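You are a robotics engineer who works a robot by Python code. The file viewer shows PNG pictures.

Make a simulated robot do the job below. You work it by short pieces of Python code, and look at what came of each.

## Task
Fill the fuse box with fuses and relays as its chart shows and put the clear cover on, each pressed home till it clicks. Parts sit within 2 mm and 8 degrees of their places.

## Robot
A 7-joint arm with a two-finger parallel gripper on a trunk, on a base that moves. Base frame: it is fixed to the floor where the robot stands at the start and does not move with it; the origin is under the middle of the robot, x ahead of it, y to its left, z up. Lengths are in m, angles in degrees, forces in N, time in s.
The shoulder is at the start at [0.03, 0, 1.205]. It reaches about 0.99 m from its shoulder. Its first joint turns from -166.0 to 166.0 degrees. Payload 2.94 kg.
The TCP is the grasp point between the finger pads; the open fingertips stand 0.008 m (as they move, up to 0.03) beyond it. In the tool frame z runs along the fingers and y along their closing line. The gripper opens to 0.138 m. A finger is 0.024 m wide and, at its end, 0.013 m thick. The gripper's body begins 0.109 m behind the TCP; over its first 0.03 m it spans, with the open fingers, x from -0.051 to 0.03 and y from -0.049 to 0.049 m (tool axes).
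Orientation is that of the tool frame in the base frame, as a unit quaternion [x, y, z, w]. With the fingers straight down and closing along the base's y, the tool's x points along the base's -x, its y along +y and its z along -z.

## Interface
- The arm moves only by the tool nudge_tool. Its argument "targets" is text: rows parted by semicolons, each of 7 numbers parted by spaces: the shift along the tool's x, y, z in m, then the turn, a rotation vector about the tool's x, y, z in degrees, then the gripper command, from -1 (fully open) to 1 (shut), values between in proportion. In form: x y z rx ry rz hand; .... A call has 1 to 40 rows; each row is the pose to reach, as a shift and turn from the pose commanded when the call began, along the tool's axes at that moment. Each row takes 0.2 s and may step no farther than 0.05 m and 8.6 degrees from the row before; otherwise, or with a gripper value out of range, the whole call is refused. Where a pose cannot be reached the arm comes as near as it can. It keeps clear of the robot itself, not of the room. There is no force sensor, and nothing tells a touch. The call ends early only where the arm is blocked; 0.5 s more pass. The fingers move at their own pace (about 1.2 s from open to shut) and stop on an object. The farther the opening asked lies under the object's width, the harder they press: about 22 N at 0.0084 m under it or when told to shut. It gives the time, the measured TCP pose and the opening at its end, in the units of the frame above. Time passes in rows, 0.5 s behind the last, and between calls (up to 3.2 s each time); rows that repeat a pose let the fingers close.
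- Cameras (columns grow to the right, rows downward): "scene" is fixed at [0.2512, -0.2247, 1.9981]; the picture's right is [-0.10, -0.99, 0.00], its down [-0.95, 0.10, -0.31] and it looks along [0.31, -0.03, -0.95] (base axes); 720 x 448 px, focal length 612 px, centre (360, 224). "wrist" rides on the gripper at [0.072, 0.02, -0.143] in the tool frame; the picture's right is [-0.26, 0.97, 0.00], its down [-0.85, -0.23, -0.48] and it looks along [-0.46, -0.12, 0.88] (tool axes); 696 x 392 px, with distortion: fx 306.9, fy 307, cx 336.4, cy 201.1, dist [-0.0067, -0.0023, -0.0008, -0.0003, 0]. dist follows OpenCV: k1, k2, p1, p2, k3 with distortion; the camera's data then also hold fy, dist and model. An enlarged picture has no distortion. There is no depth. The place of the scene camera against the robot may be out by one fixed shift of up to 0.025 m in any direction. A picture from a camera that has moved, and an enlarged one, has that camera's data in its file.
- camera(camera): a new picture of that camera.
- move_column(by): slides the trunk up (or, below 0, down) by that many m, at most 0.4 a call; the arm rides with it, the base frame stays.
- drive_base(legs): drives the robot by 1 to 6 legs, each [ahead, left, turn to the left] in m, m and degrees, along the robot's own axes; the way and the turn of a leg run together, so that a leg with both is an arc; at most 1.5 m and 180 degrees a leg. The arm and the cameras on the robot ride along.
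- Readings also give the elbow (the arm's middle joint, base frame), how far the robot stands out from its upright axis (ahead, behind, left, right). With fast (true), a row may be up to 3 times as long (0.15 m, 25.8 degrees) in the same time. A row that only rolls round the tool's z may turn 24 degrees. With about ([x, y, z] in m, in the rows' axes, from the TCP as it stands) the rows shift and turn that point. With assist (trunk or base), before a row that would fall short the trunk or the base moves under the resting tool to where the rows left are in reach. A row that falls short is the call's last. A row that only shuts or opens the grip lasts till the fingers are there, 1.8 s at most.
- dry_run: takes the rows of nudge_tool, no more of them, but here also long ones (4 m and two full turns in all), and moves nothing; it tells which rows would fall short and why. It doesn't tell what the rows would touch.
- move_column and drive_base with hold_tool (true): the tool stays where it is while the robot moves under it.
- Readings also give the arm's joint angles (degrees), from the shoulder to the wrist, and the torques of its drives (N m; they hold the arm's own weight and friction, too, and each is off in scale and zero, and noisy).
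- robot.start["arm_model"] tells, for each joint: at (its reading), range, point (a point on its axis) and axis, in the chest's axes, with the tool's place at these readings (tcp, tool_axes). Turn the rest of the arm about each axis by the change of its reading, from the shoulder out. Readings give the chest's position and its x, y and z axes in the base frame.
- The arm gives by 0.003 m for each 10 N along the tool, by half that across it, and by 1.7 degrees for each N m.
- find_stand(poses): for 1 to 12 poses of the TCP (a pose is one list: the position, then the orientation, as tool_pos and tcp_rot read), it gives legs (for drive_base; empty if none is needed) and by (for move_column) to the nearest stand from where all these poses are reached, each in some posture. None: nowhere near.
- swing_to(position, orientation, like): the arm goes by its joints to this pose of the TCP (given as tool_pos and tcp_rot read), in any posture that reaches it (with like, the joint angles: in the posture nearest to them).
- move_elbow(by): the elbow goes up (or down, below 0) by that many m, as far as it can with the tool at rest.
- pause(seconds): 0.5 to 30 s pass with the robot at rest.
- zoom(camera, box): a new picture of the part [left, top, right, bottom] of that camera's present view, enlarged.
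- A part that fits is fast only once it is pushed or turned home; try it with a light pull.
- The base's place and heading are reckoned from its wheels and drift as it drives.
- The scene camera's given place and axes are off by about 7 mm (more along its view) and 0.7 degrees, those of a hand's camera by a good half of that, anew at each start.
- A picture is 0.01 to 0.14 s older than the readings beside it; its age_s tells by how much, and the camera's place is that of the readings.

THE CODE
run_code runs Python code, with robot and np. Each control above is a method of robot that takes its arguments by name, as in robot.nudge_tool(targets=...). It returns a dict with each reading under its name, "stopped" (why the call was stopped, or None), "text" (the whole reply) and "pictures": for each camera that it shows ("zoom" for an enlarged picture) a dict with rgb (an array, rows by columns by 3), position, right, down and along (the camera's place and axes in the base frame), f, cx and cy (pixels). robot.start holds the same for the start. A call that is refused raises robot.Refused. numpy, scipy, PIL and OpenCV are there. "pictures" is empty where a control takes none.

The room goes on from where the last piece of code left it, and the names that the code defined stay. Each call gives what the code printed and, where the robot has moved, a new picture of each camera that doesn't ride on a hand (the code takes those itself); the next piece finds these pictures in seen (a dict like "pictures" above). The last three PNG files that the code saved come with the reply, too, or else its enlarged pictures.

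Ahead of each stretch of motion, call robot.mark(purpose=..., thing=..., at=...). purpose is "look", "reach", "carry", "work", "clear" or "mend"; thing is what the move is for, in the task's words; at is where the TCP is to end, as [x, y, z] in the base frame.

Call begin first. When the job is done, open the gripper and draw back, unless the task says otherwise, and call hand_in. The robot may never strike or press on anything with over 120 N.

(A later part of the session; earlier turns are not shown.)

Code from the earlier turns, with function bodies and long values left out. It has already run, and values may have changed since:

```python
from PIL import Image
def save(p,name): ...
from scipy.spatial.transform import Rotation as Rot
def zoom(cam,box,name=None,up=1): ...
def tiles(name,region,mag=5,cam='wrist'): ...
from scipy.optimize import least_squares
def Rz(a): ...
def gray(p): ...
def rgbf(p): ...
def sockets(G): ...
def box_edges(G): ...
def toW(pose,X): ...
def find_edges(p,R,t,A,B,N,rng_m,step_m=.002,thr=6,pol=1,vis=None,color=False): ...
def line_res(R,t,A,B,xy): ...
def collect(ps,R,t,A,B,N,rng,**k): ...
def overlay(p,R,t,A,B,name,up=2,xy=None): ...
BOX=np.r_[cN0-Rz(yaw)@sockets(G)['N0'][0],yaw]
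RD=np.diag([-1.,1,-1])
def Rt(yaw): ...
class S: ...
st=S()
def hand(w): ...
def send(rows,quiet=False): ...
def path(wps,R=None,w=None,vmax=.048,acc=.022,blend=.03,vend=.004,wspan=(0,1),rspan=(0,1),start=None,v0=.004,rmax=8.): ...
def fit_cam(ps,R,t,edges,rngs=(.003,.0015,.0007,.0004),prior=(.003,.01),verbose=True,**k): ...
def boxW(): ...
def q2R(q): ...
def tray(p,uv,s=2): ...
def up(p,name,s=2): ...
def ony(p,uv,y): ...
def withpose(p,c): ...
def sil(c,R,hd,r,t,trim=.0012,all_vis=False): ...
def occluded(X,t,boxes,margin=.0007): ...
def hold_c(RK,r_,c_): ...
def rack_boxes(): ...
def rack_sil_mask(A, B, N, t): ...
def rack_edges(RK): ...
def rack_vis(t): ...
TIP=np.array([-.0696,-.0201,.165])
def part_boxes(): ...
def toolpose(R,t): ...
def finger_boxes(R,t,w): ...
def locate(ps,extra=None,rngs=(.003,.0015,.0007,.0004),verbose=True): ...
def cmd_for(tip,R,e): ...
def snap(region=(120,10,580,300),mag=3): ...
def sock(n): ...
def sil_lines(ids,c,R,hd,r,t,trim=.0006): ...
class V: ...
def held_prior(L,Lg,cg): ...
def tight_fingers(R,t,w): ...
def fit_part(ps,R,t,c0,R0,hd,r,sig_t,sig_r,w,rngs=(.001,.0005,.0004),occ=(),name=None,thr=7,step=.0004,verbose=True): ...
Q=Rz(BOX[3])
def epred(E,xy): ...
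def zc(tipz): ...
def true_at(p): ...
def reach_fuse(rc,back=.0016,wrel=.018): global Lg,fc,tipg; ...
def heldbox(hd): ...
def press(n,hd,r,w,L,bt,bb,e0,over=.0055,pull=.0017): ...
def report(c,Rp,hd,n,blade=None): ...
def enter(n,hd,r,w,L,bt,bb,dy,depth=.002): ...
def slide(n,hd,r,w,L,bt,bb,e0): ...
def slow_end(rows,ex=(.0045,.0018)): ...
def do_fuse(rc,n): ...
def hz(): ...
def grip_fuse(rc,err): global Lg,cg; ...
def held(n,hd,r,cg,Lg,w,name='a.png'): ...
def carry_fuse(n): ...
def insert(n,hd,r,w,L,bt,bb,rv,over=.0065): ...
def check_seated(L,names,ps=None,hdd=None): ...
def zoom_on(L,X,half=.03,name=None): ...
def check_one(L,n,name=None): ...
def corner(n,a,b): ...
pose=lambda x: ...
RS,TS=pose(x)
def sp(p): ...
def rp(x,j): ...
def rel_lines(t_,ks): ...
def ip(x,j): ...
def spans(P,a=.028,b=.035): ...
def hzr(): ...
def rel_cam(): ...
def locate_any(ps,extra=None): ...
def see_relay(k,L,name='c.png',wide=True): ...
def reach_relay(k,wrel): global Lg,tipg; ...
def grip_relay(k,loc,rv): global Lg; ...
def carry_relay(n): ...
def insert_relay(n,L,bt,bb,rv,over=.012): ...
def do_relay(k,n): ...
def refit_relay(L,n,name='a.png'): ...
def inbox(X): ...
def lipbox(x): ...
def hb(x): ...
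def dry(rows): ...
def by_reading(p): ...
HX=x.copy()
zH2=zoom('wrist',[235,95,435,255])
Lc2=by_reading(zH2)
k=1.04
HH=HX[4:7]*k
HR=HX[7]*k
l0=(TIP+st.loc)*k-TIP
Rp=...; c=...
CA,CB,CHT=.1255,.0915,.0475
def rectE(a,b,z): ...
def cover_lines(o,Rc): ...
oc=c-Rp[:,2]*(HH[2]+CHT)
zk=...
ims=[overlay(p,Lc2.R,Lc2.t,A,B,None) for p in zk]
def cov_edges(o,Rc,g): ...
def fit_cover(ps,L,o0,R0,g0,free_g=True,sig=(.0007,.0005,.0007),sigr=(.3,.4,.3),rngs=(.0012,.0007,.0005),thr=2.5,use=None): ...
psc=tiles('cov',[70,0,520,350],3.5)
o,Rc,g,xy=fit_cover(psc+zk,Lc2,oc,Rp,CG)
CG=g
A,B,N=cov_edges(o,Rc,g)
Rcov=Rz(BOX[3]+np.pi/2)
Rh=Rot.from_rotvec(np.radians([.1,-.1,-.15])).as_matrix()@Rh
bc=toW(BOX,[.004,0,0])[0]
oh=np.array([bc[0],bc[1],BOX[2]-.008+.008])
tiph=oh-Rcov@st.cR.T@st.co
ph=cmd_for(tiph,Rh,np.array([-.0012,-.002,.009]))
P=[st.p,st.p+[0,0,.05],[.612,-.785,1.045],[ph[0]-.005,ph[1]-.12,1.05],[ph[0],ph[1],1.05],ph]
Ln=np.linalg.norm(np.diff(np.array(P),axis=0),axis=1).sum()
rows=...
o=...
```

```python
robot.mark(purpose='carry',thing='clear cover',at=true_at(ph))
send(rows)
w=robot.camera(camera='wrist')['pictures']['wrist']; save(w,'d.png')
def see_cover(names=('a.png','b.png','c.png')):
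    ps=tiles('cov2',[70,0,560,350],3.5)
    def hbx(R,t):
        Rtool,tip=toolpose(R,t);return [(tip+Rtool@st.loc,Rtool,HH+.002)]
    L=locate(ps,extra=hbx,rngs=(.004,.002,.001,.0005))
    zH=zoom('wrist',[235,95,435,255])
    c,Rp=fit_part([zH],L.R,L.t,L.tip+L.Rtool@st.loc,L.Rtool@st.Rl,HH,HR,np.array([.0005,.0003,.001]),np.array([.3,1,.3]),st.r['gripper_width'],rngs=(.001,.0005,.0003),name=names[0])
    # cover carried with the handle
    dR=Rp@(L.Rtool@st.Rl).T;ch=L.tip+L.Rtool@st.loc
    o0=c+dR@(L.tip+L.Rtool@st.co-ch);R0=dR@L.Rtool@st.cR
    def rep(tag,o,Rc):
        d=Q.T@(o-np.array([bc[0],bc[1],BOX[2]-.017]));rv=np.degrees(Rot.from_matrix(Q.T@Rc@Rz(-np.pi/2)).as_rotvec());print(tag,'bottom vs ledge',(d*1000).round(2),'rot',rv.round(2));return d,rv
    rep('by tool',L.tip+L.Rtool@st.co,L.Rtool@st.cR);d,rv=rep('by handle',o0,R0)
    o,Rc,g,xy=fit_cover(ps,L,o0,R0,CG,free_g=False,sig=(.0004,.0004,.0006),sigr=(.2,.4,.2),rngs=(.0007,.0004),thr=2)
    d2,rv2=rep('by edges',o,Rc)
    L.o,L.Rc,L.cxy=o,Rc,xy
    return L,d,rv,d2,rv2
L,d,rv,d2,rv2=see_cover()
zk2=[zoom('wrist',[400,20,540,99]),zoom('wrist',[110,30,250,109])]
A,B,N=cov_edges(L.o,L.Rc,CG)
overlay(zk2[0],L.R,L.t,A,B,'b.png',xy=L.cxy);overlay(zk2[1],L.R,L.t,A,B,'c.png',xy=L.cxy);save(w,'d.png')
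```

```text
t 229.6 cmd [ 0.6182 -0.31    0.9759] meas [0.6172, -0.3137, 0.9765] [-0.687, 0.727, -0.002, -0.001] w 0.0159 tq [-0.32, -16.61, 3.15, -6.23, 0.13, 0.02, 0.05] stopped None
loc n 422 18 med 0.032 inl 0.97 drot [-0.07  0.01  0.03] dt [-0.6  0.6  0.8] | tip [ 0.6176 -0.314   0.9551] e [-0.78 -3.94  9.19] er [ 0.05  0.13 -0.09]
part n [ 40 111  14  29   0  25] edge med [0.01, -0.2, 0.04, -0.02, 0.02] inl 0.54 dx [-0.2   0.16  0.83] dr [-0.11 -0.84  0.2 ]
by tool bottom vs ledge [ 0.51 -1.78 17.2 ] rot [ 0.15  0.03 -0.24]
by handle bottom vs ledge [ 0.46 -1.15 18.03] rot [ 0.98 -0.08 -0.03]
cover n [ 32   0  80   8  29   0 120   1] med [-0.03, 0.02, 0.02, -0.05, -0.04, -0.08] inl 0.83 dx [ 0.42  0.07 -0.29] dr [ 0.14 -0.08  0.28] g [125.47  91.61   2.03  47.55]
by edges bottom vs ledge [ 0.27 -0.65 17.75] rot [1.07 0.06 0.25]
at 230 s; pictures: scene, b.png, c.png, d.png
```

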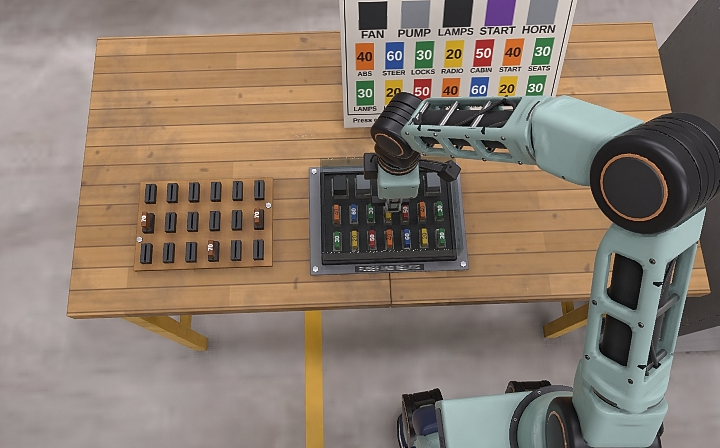

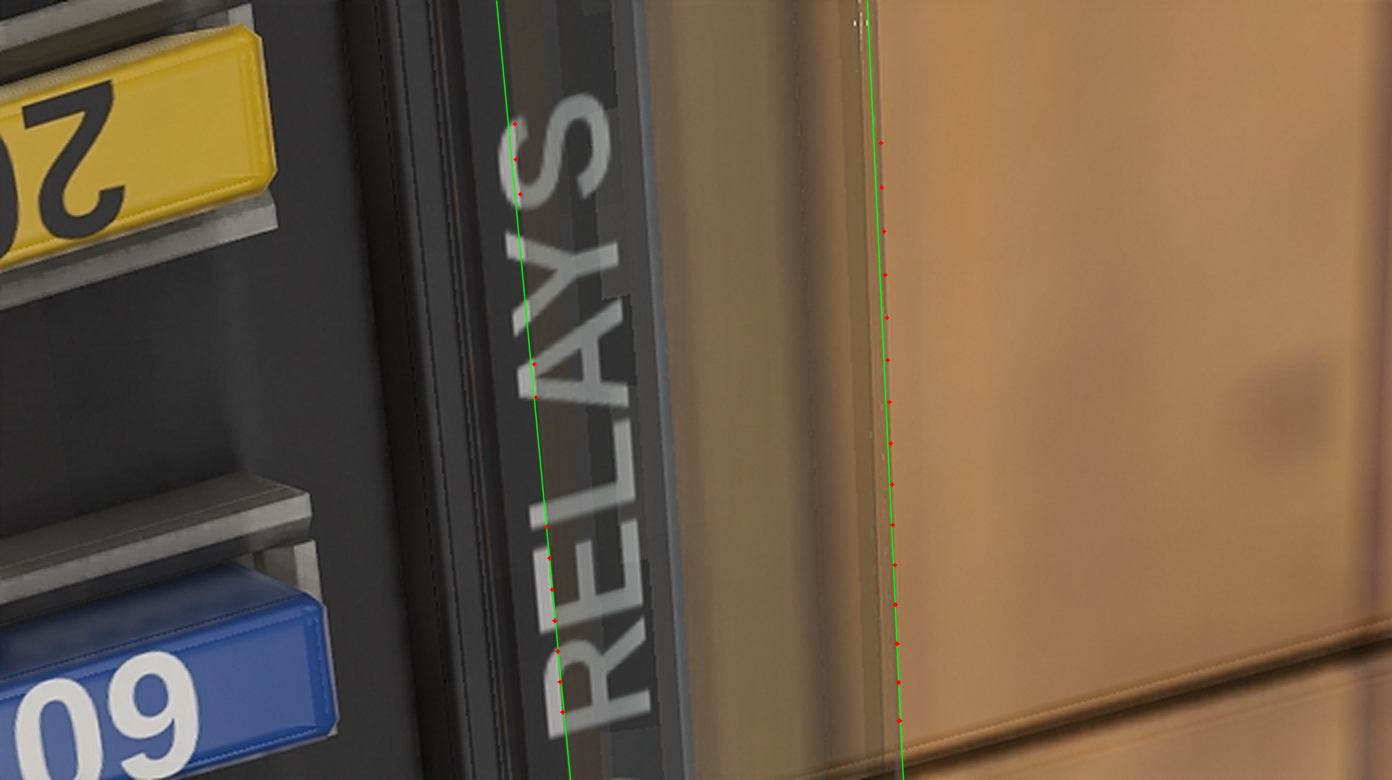

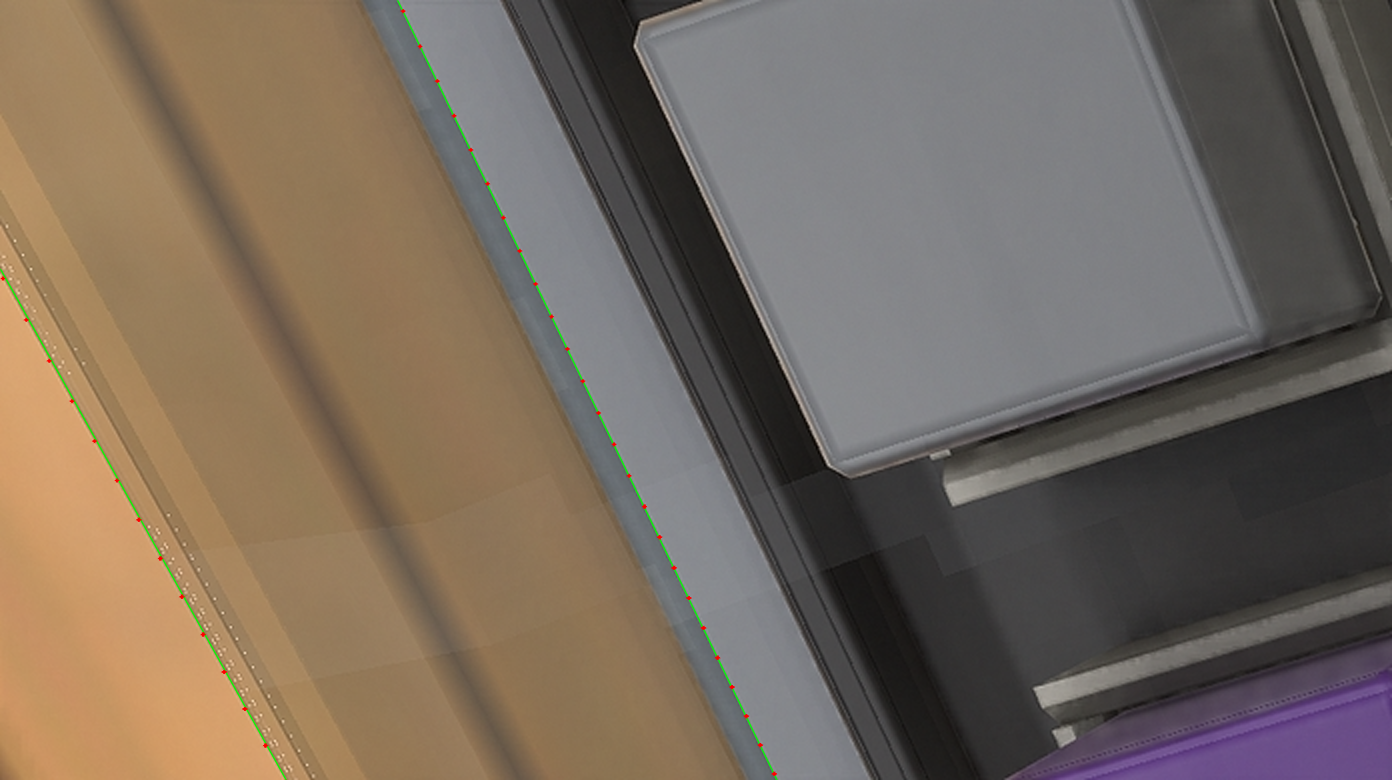

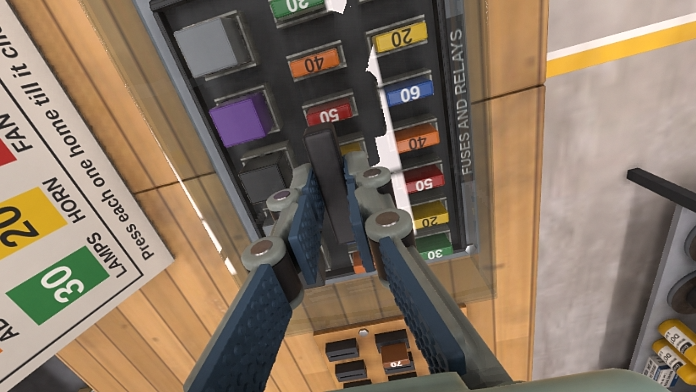

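```python
s1=zoom('scene',[305,150,375,200]);s2=zoom('scene',[305,230,375,280]);s3=zoom('scene',[405,228,475,278]);s4=zoom('scene',[400,150,470,200])
Acov,Bcov,_=cov_edges(L.o,L.Rc,CG)
def dashed(A,B,n=14):
    return np.concatenate([[a+(b-a)*k/n for k in range(n)] for a,b in zip(A,B)]),np.concatenate([[a+(b-a)*(k+.35)/n for k in range(n)] for a,b in zip(A,B)])
Pb,Pb2=rectE(CA,CB,0);Ab=np.r_[Acov[:4],Pb@L.Rc.T+L.o];Bb=np.r_[Bcov[:4],Pb2@L.Rc.T+L.o]
overlay(s1,RS,TS,*dashed(Ab,Bb),'a.png');overlay(s2,RS,TS,*dashed(Ab,Bb),'b.png');overlay(s3,RS,TS,*dashed(Ab,Bb),'c.png');
```

```text
at 230 s; pictures: a.png, b.png, c.png
```

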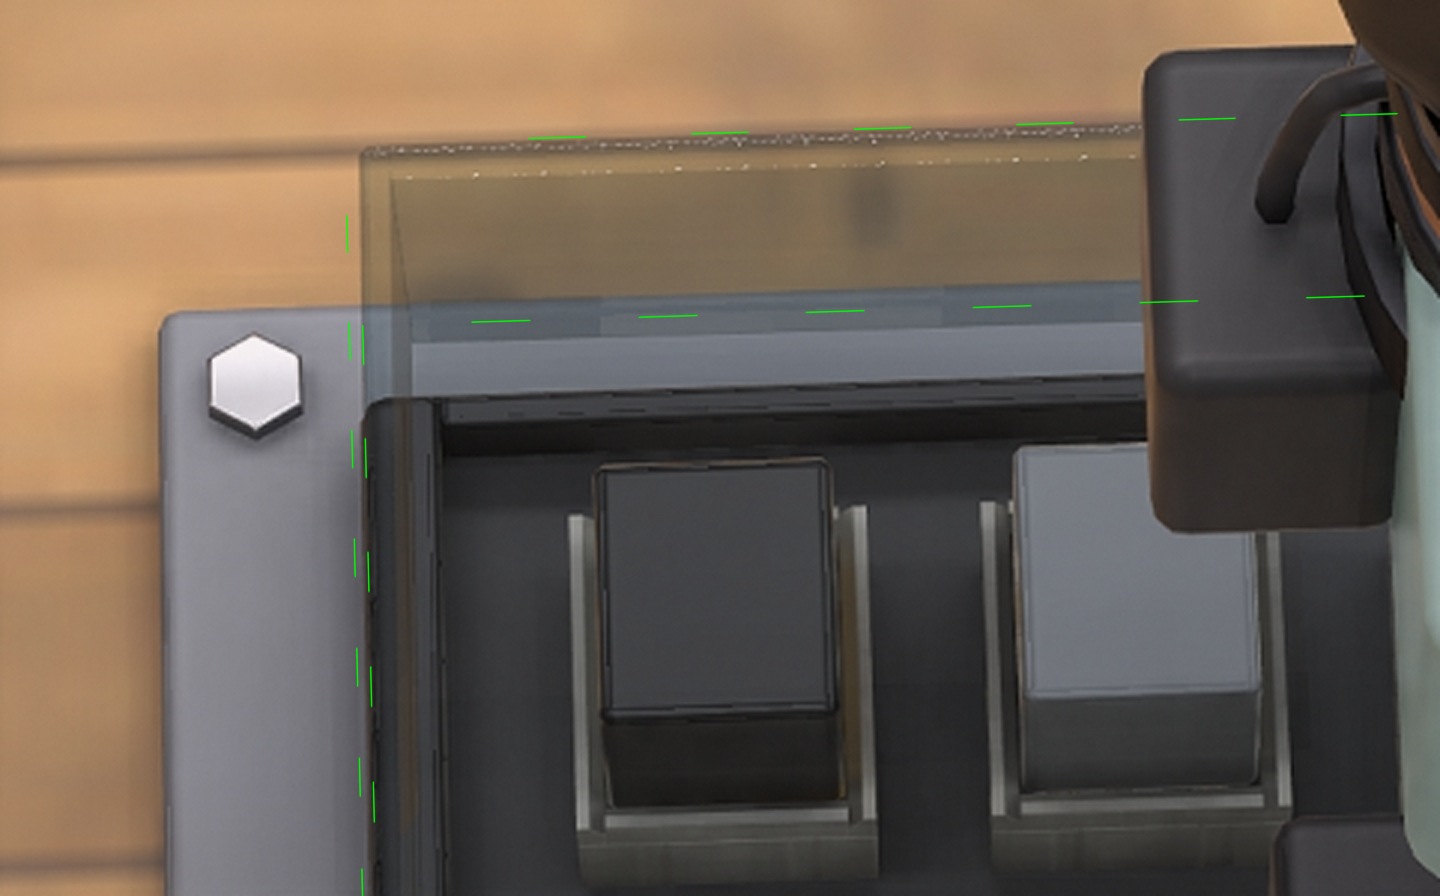

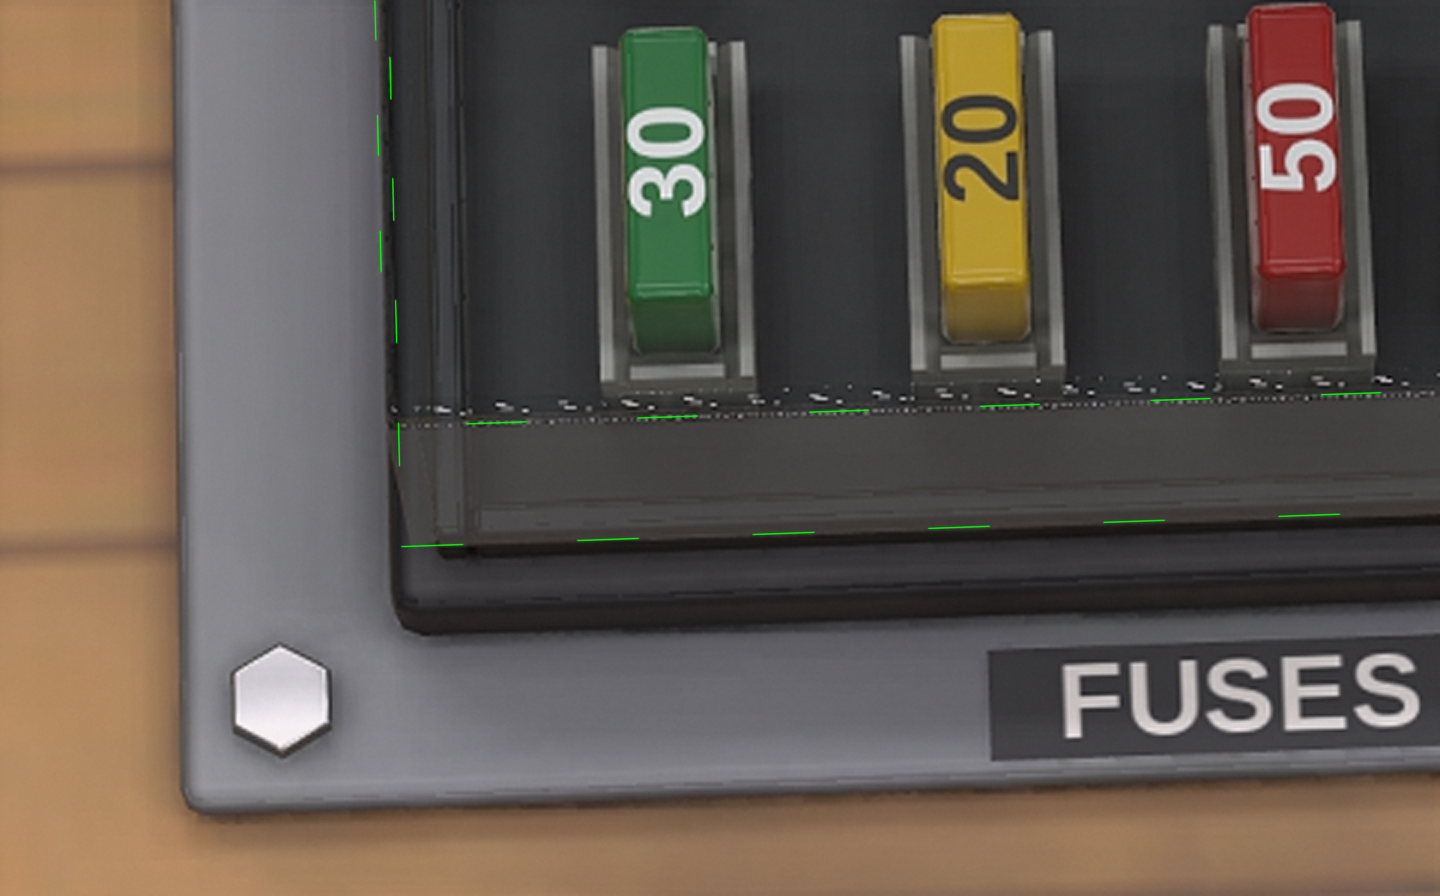

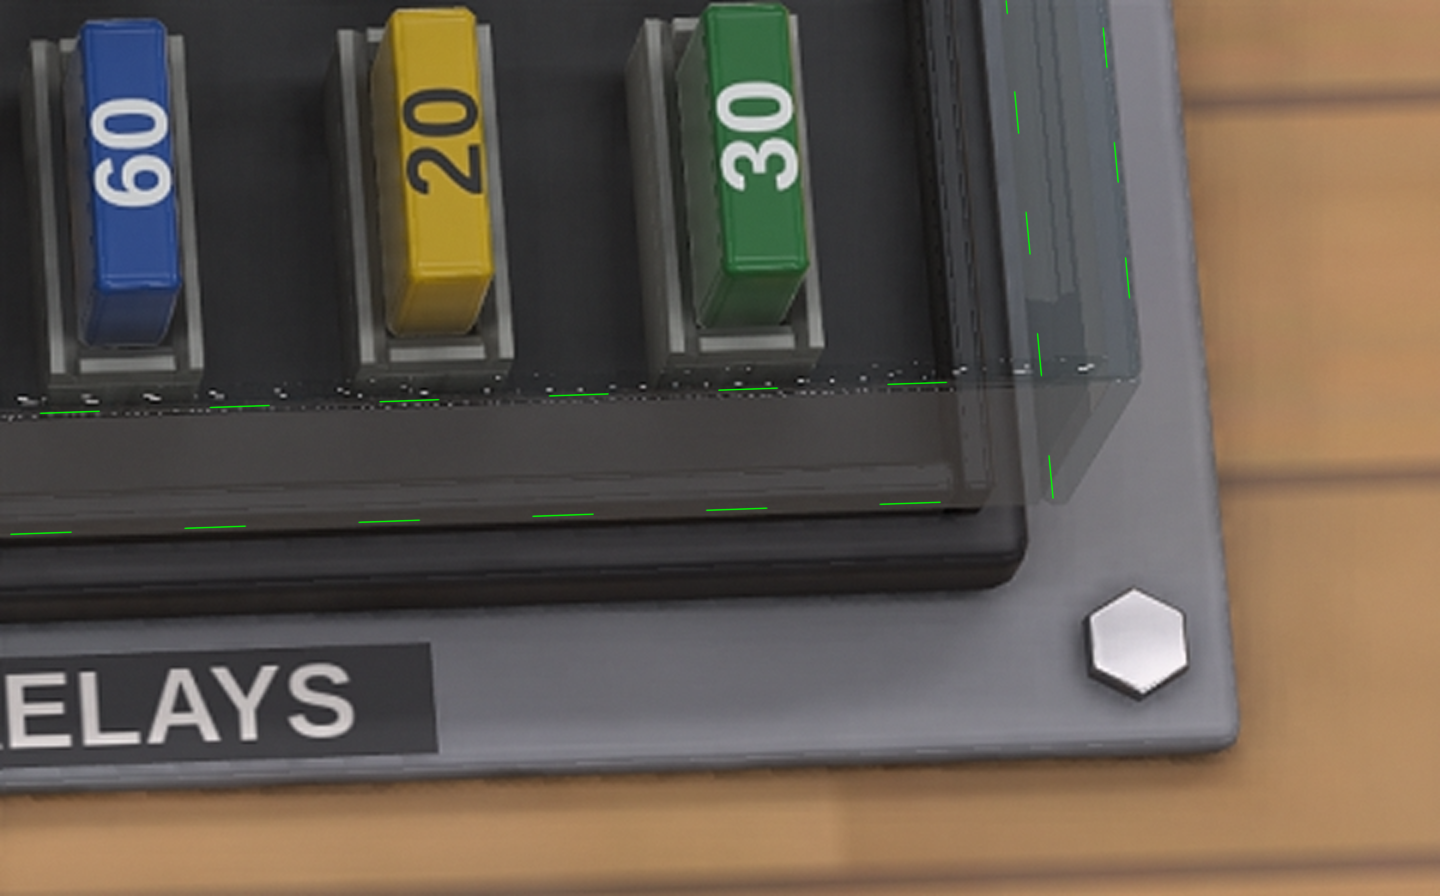

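```python
def joint_cover(L,wps,sps,o0,R0,rngs=(.001,.0006,.0004),names=None):
    x=np.zeros(6);fb=finger_boxes(L.R,L.t,st.r['gripper_width']);hub=o0+R0@[0,0,CHT]
    arm=[(L.tip+L.Rtool@[0,0,-.2],L.Rtool,np.array([.10,.06,.2]))]
    def pose(x):
        Rc=R0@Rot.from_rotvec(x[3:6]).as_matrix();return hub+R0@x[:3]-Rc@[0,0,CHT],Rc,CG
    sg=np.r_[.001,.001,.0015,np.radians([.5,1,.5])]
    for rng in rngs:
        A,B,N=cov_edges(*pose(x))
        o1=collect(wps,L.R,L.t,A,B,N,rng,thr=2.5,step_m=.002,vis=lambda X,t,ix:~occluded(X,t,fb,.002)&np.isin(ix,[0,2,3,6]))
        o2=collect(sps,RS,TS,A,B,N,rng,thr=2.5,step_m=.002,vis=lambda X,t,ix:~occluded(X,t,arm,.002)&np.isin(ix,[1,2,3,6]))
        i=np.r_[o1[0],o2[0]+8];cnt=np.bincount(i,minlength=16);wt=np.sqrt(np.minimum(1,6/np.maximum(cnt,1)))[i];fs=max(.15,rng*250)
        def raw(x):
            A,B,N=cov_edges(*pose(x));return np.r_[line_res(L.R,L.t,A[o1[0]],B[o1[0]],o1[1]),line_res(RS,TS,A[o2[0]],B[o2[0]],o2[1])]*1000
        def f(x):
            e=raw(x);e=np.sign(e)*fs*np.sqrt(np.log1p((e/fs)**2));return np.r_[e*wt/.15,x/sg]
        x=least_squares(f,x,x_scale=1e-3).x
    res=raw(x);print({k:(int(cnt[k]),round(float(np.median(res[i==k])),2)) for k in range(16) if cnt[k]},'inl %.2f'%(abs(res)<.15).mean())
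    o,Rc,_=pose(x)
    d=Q.T@(o-np.array([bc[0],bc[1],BOX[2]-.017]));rv=np.degrees(Rot.from_matrix(Q.T@Rc@Rz(-np.pi/2)).as_rotvec());print('joint: bottom vs ledge',(d*1000).round(2),'rot',rv.round(2))
    return o,Rc,d,rv
o,Rc,d,rv=joint_cover(L,L.ps+zk2,[s1,s2,s3,s4],L.tip+L.Rtool@st.co,L.Rtool@st.cR)
o_,Rc_,d_,rv_=joint_cover(L,L.ps+zk2,[s1,s2,s3,s4],L.o+[0,-.001,0],L.Rc)
Acov,Bcov,_=cov_edges(o,Rc,CG);Ab=np.r_[Acov[:4],Pb@Rc.T+o];Bb=np.r_[Bcov[:4],Pb2@Rc.T+o]
overlay(s3,RS,TS,*dashed(Ab,Bb),'c.png');overlay(zk2[0],L.R,L.t,*dashed(Acov,Bcov,40),'a.png');overlay(zk2[1],L.R,L.t,*dashed(Acov,Bcov,40),'b.png');
```

```text
{0: (78, 0.01), 2: (93, -0.05), 3: (6, -0.03), 6: (147, 0.08), 9: (15, 0.04), 10: (2, 0.01), 11: (48, 0.23), 14: (1, -0.02)} inl 0.87
joint: bottom vs ledge [ 0.47 -2.38 17.1 ] rot [-0.07  0.17 -0.2 ]
{0: (51, -0.09), 2: (91, 0.03), 3: (8, 0.01), 6: (143, -0.01), 9: (15, -0.01), 10: (3, -0.03), 11: (25, -0.26), 14: (2, -0.0)} inl 0.82
joint: bottom vs ledge [ 0.16 -1.12 17.9 ] rot [1.22 0.13 0.39]
at 230 s; pictures: c.png, a.png, b.png
```

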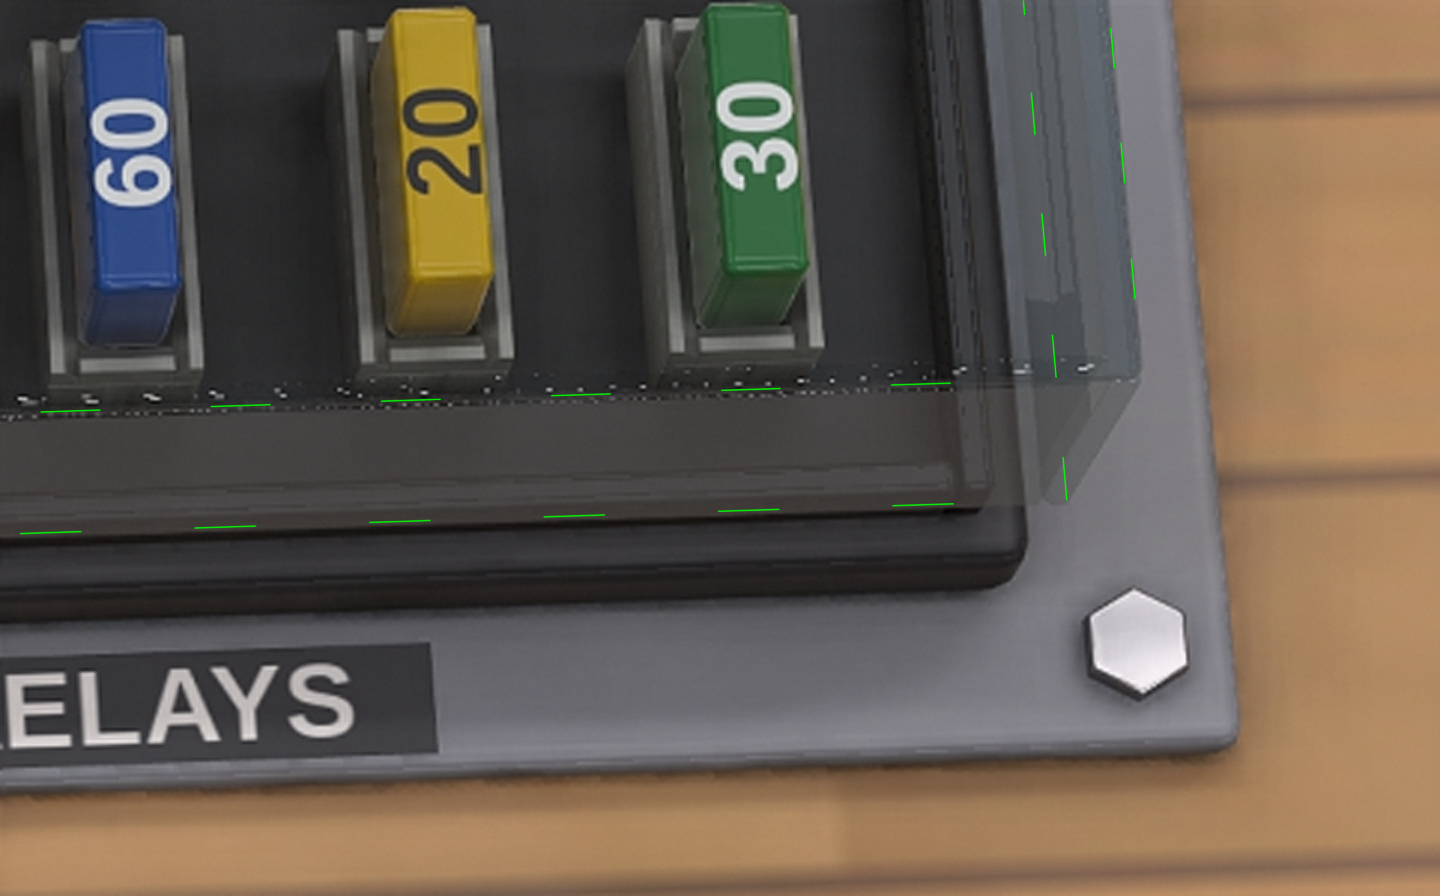

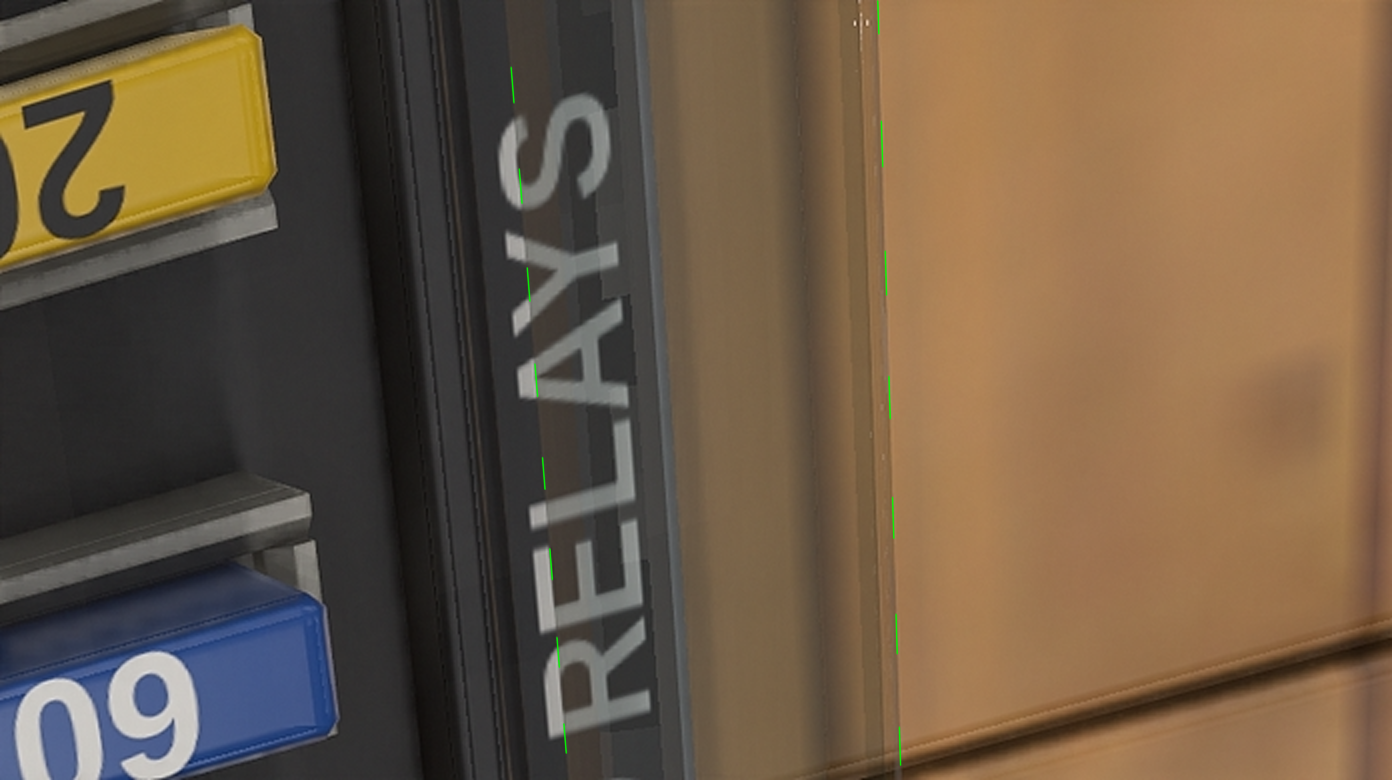

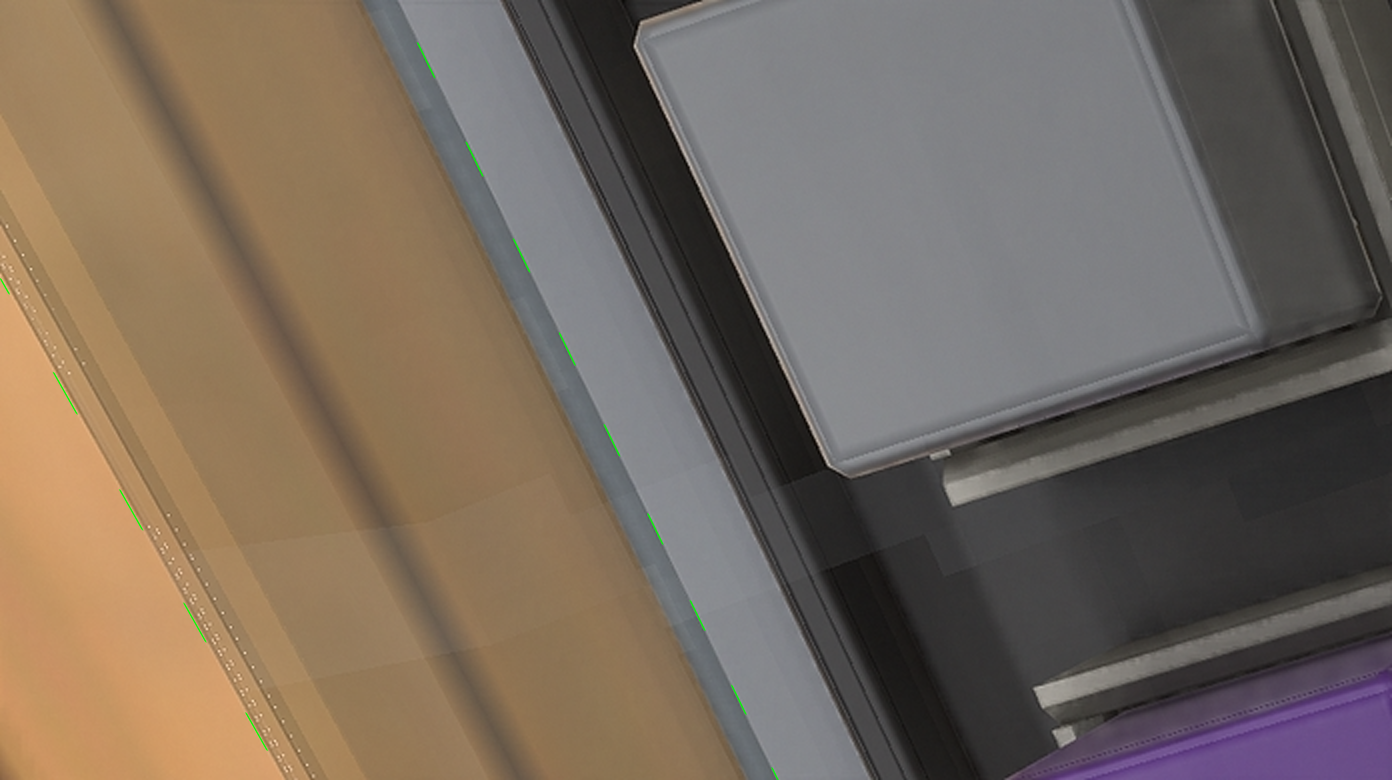

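```python
e0=L.e[2];Lhov=L
p=st.p+Q@np.array([-.00045,.0021,0]);Rn=Rot.from_rotvec(np.radians([0,0,.2])).as_matrix()@st.R
robot.mark(purpose='work',thing='clear cover',at=true_at(p-[0,0,.017]))
send([(p-[0,0,z],Rn,0) for z in (.003,.0065,.0095,.012)])
def cover_now():
    ps=tiles('cov2',[70,0,560,350],3.5)
    def hbx(R,t):
        Rtool,tip=toolpose(R,t);return [(tip+Rtool@st.loc,Rtool,HH+.002)]
    L=locate(ps,extra=hbx)
    sps=[zoom('scene',b) for b in ([305,150,375,200],[305,230,375,280],[405,228,475,278],[400,150,470,200])];L.sps=sps
    o0,R0=L.tip+L.Rtool@st.co,L.Rtool@st.cR
    print('by tool',((Q.T@(o0-np.array([bc[0],bc[1],BOX[2]-.017])))*1000).round(2),np.degrees(Rot.from_matrix(Q.T@R0@Rz(-np.pi/2)).as_rotvec()).round(2),'load mm %.2f'%((L.e[2]-e0)*1000))
    L.o,L.Rc,L.d,L.rv=joint_cover(L,ps,sps,o0,R0,rngs=(.0007,.0004))
    L.zH=zoom('wrist',[235,95,435,255])
    return L
L=cover_now()
Acov,Bcov,_=cov_edges(L.o,L.Rc,CG)
overlay(zoom('wrist',[110,30,250,109]),L.R,L.t,*dashed(Acov,Bcov,40),'a.png');up(L.sps[2],'b.png')
```

```text
t 230.8 cmd [ 0.6179 -0.3079  0.9639] meas [0.6165, -0.3097, 0.9624] [-0.689, 0.725, -0.002, 0.001] w 0.0159 tq [-0.55, -15.92, 3.38, -5.39, 0.29, 0.44, -0.12] stopped None
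loc n 419 10 med 0.034 inl 0.96 drot [-0.11  0.1   0.03] dt [0.6 0.6 0.8] | tip [ 0.6165 -0.3113  0.9421] e [-1.53 -3.36  8.23] er [ 0.1  -0.01  0.01]
by tool [-0.61  0.91  4.24] [ 0.21 -0.1   0.06] load mm -0.96
{0: (61, -0.03), 2: (81, 0.01), 3: (6, 0.01), 6: (120, -0.02), 9: (17, 0.02), 10: (2, -0.3), 11: (54, -0.02)} inl 0.95
joint: bottom vs ledge [-0.5   0.68  4.44] rot [0.29 0.15 0.09]
at 231 s; pictures: scene, a.png, b.png
```

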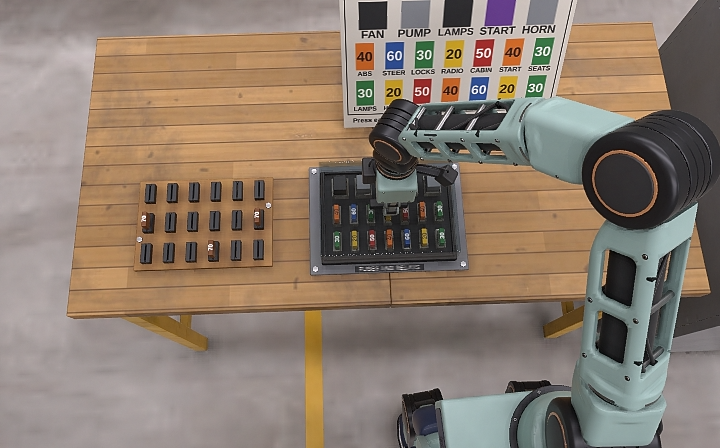

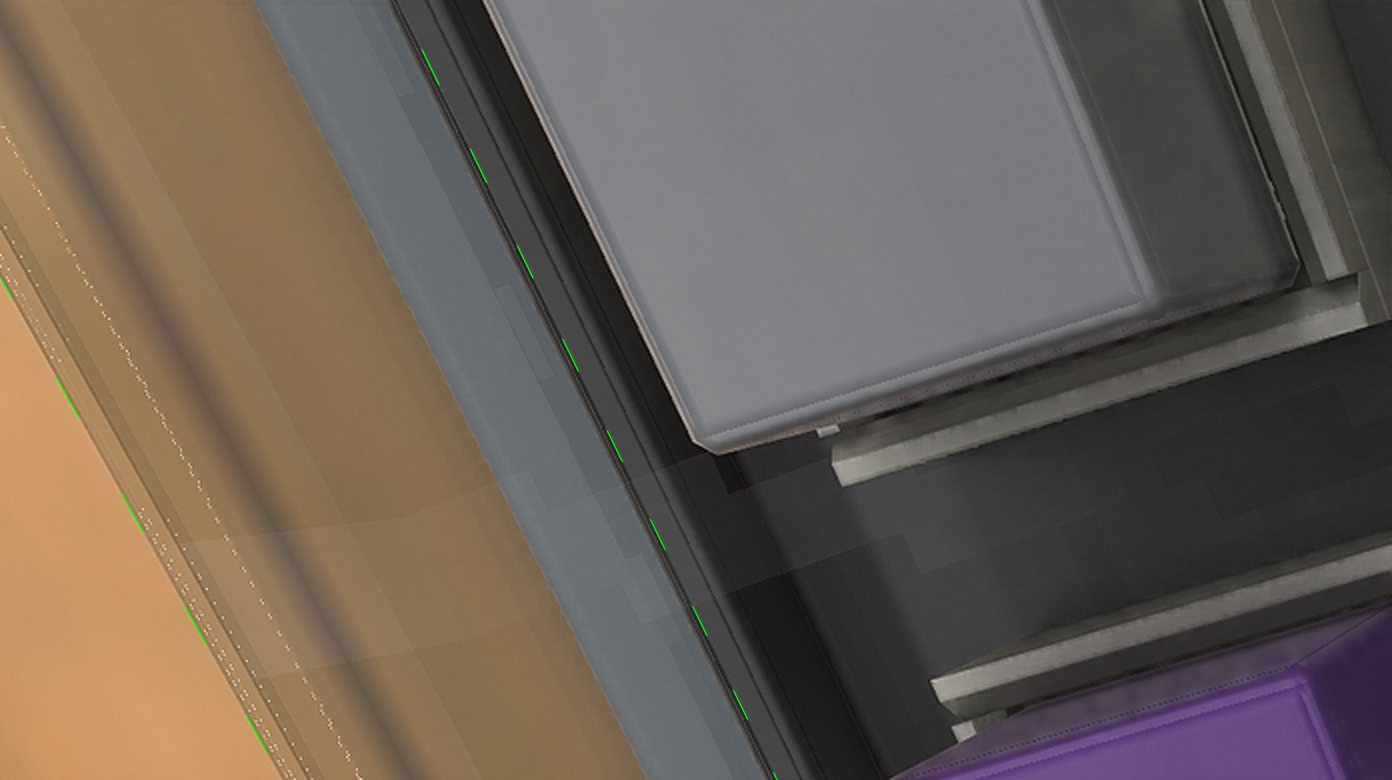

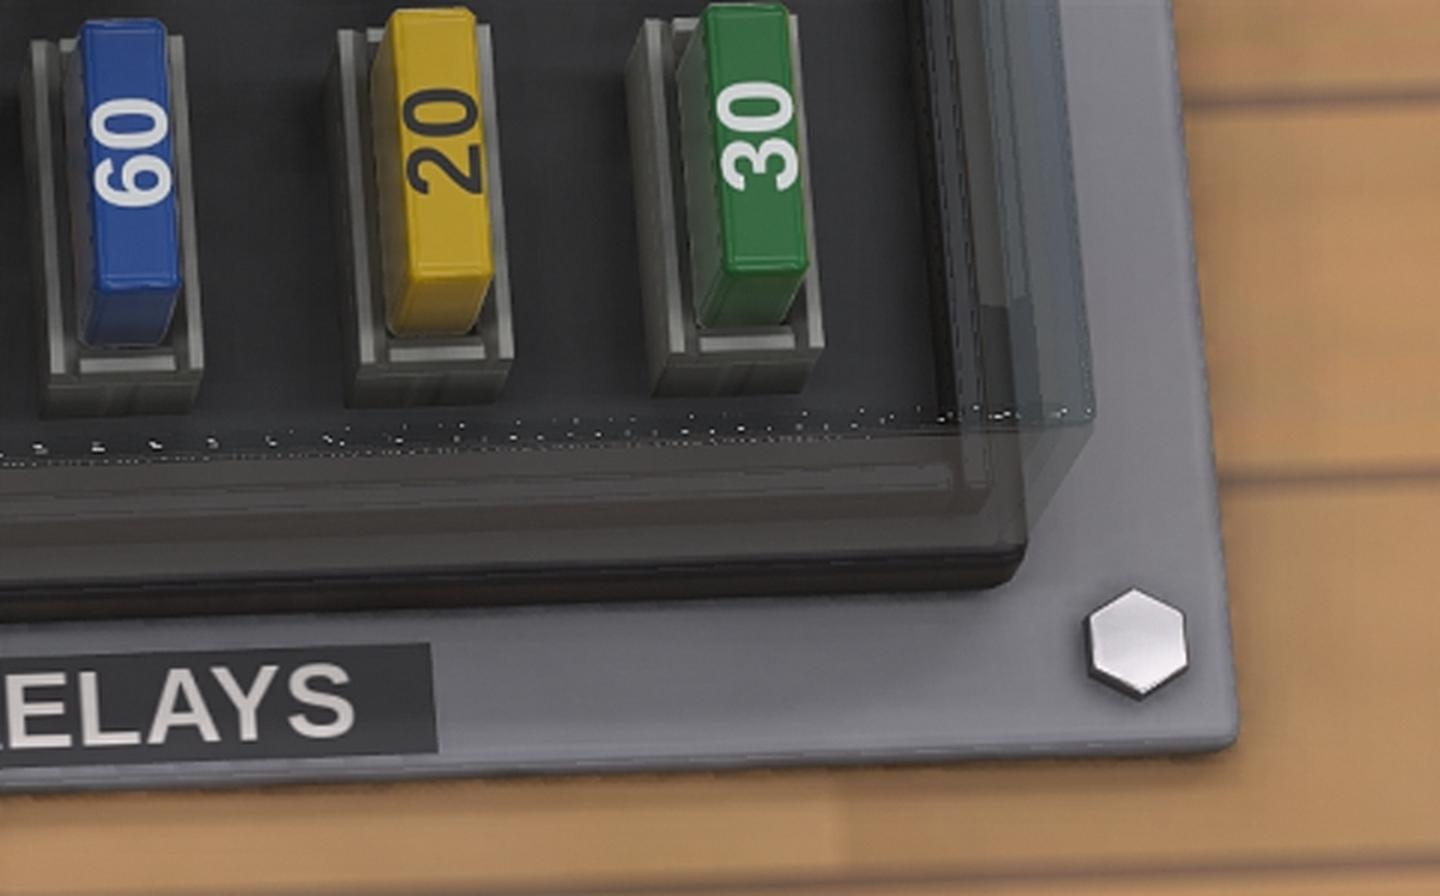

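```python
e0=L.e[2];Lent=L
p=st.p+Q@np.array([.0004,-.0005,0])
send([(p-[0,0,z],st.R,0) for z in (.003,.007,.011,.0145)])
L=cover_now()
c,Rp=fit_part([L.zH],L.R,L.t,L.tip+L.Rtool@st.loc,L.Rtool@st.Rl,HH,HR,np.array([.0002,.0002,.002]),np.array([.2,.3,.2]),st.r['gripper_width'],rngs=(.001,.0005,.0003),name='a.png')
up(L.sps[2],'b.png');up(L.sps[1],'c.png')
```

```text
t 231.7 cmd [ 0.6183 -0.3084  0.9494] meas [0.6171, -0.3118, 0.9595] [-0.689, 0.725, -0.004, 0.001] w 0.0159 tq [-1.41, -5.22, -0.08, -0.22, 0.08, -0.66, 0.04] stopped None
loc n 401 0 med 0.029 inl 0.97 drot [-0.09  0.09  0.02] dt [1.6 1.2 1.4] | tip [ 0.617  -0.312   0.9388] e [-1.41 -3.54 19.46] er [-0.13 -0.08  0.12]
by tool [-0.02  0.04  0.96] [-0.02 -0.18  0.17] load mm 11.22
{0: (61, -0.03), 2: (82, 0.04), 3: (6, 0.02), 6: (114, -0.05), 9: (17, -0.01), 10: (1, -0.44), 11: (46, -0.01)} inl 0.91
joint: bottom vs ledge [-0.22 -0.17  1.36] rot [0.15 0.83 0.18]
part n [ 38 119  18  29   0  28] edge med [-0.02, -0.11, 0.01, 0.0, 0.08] inl 0.79 dx [-0.1   0.08  0.32] dr [-0.02 -0.03  0.13]
at 232 s; pictures: scene, a.png, b.png, c.png
```

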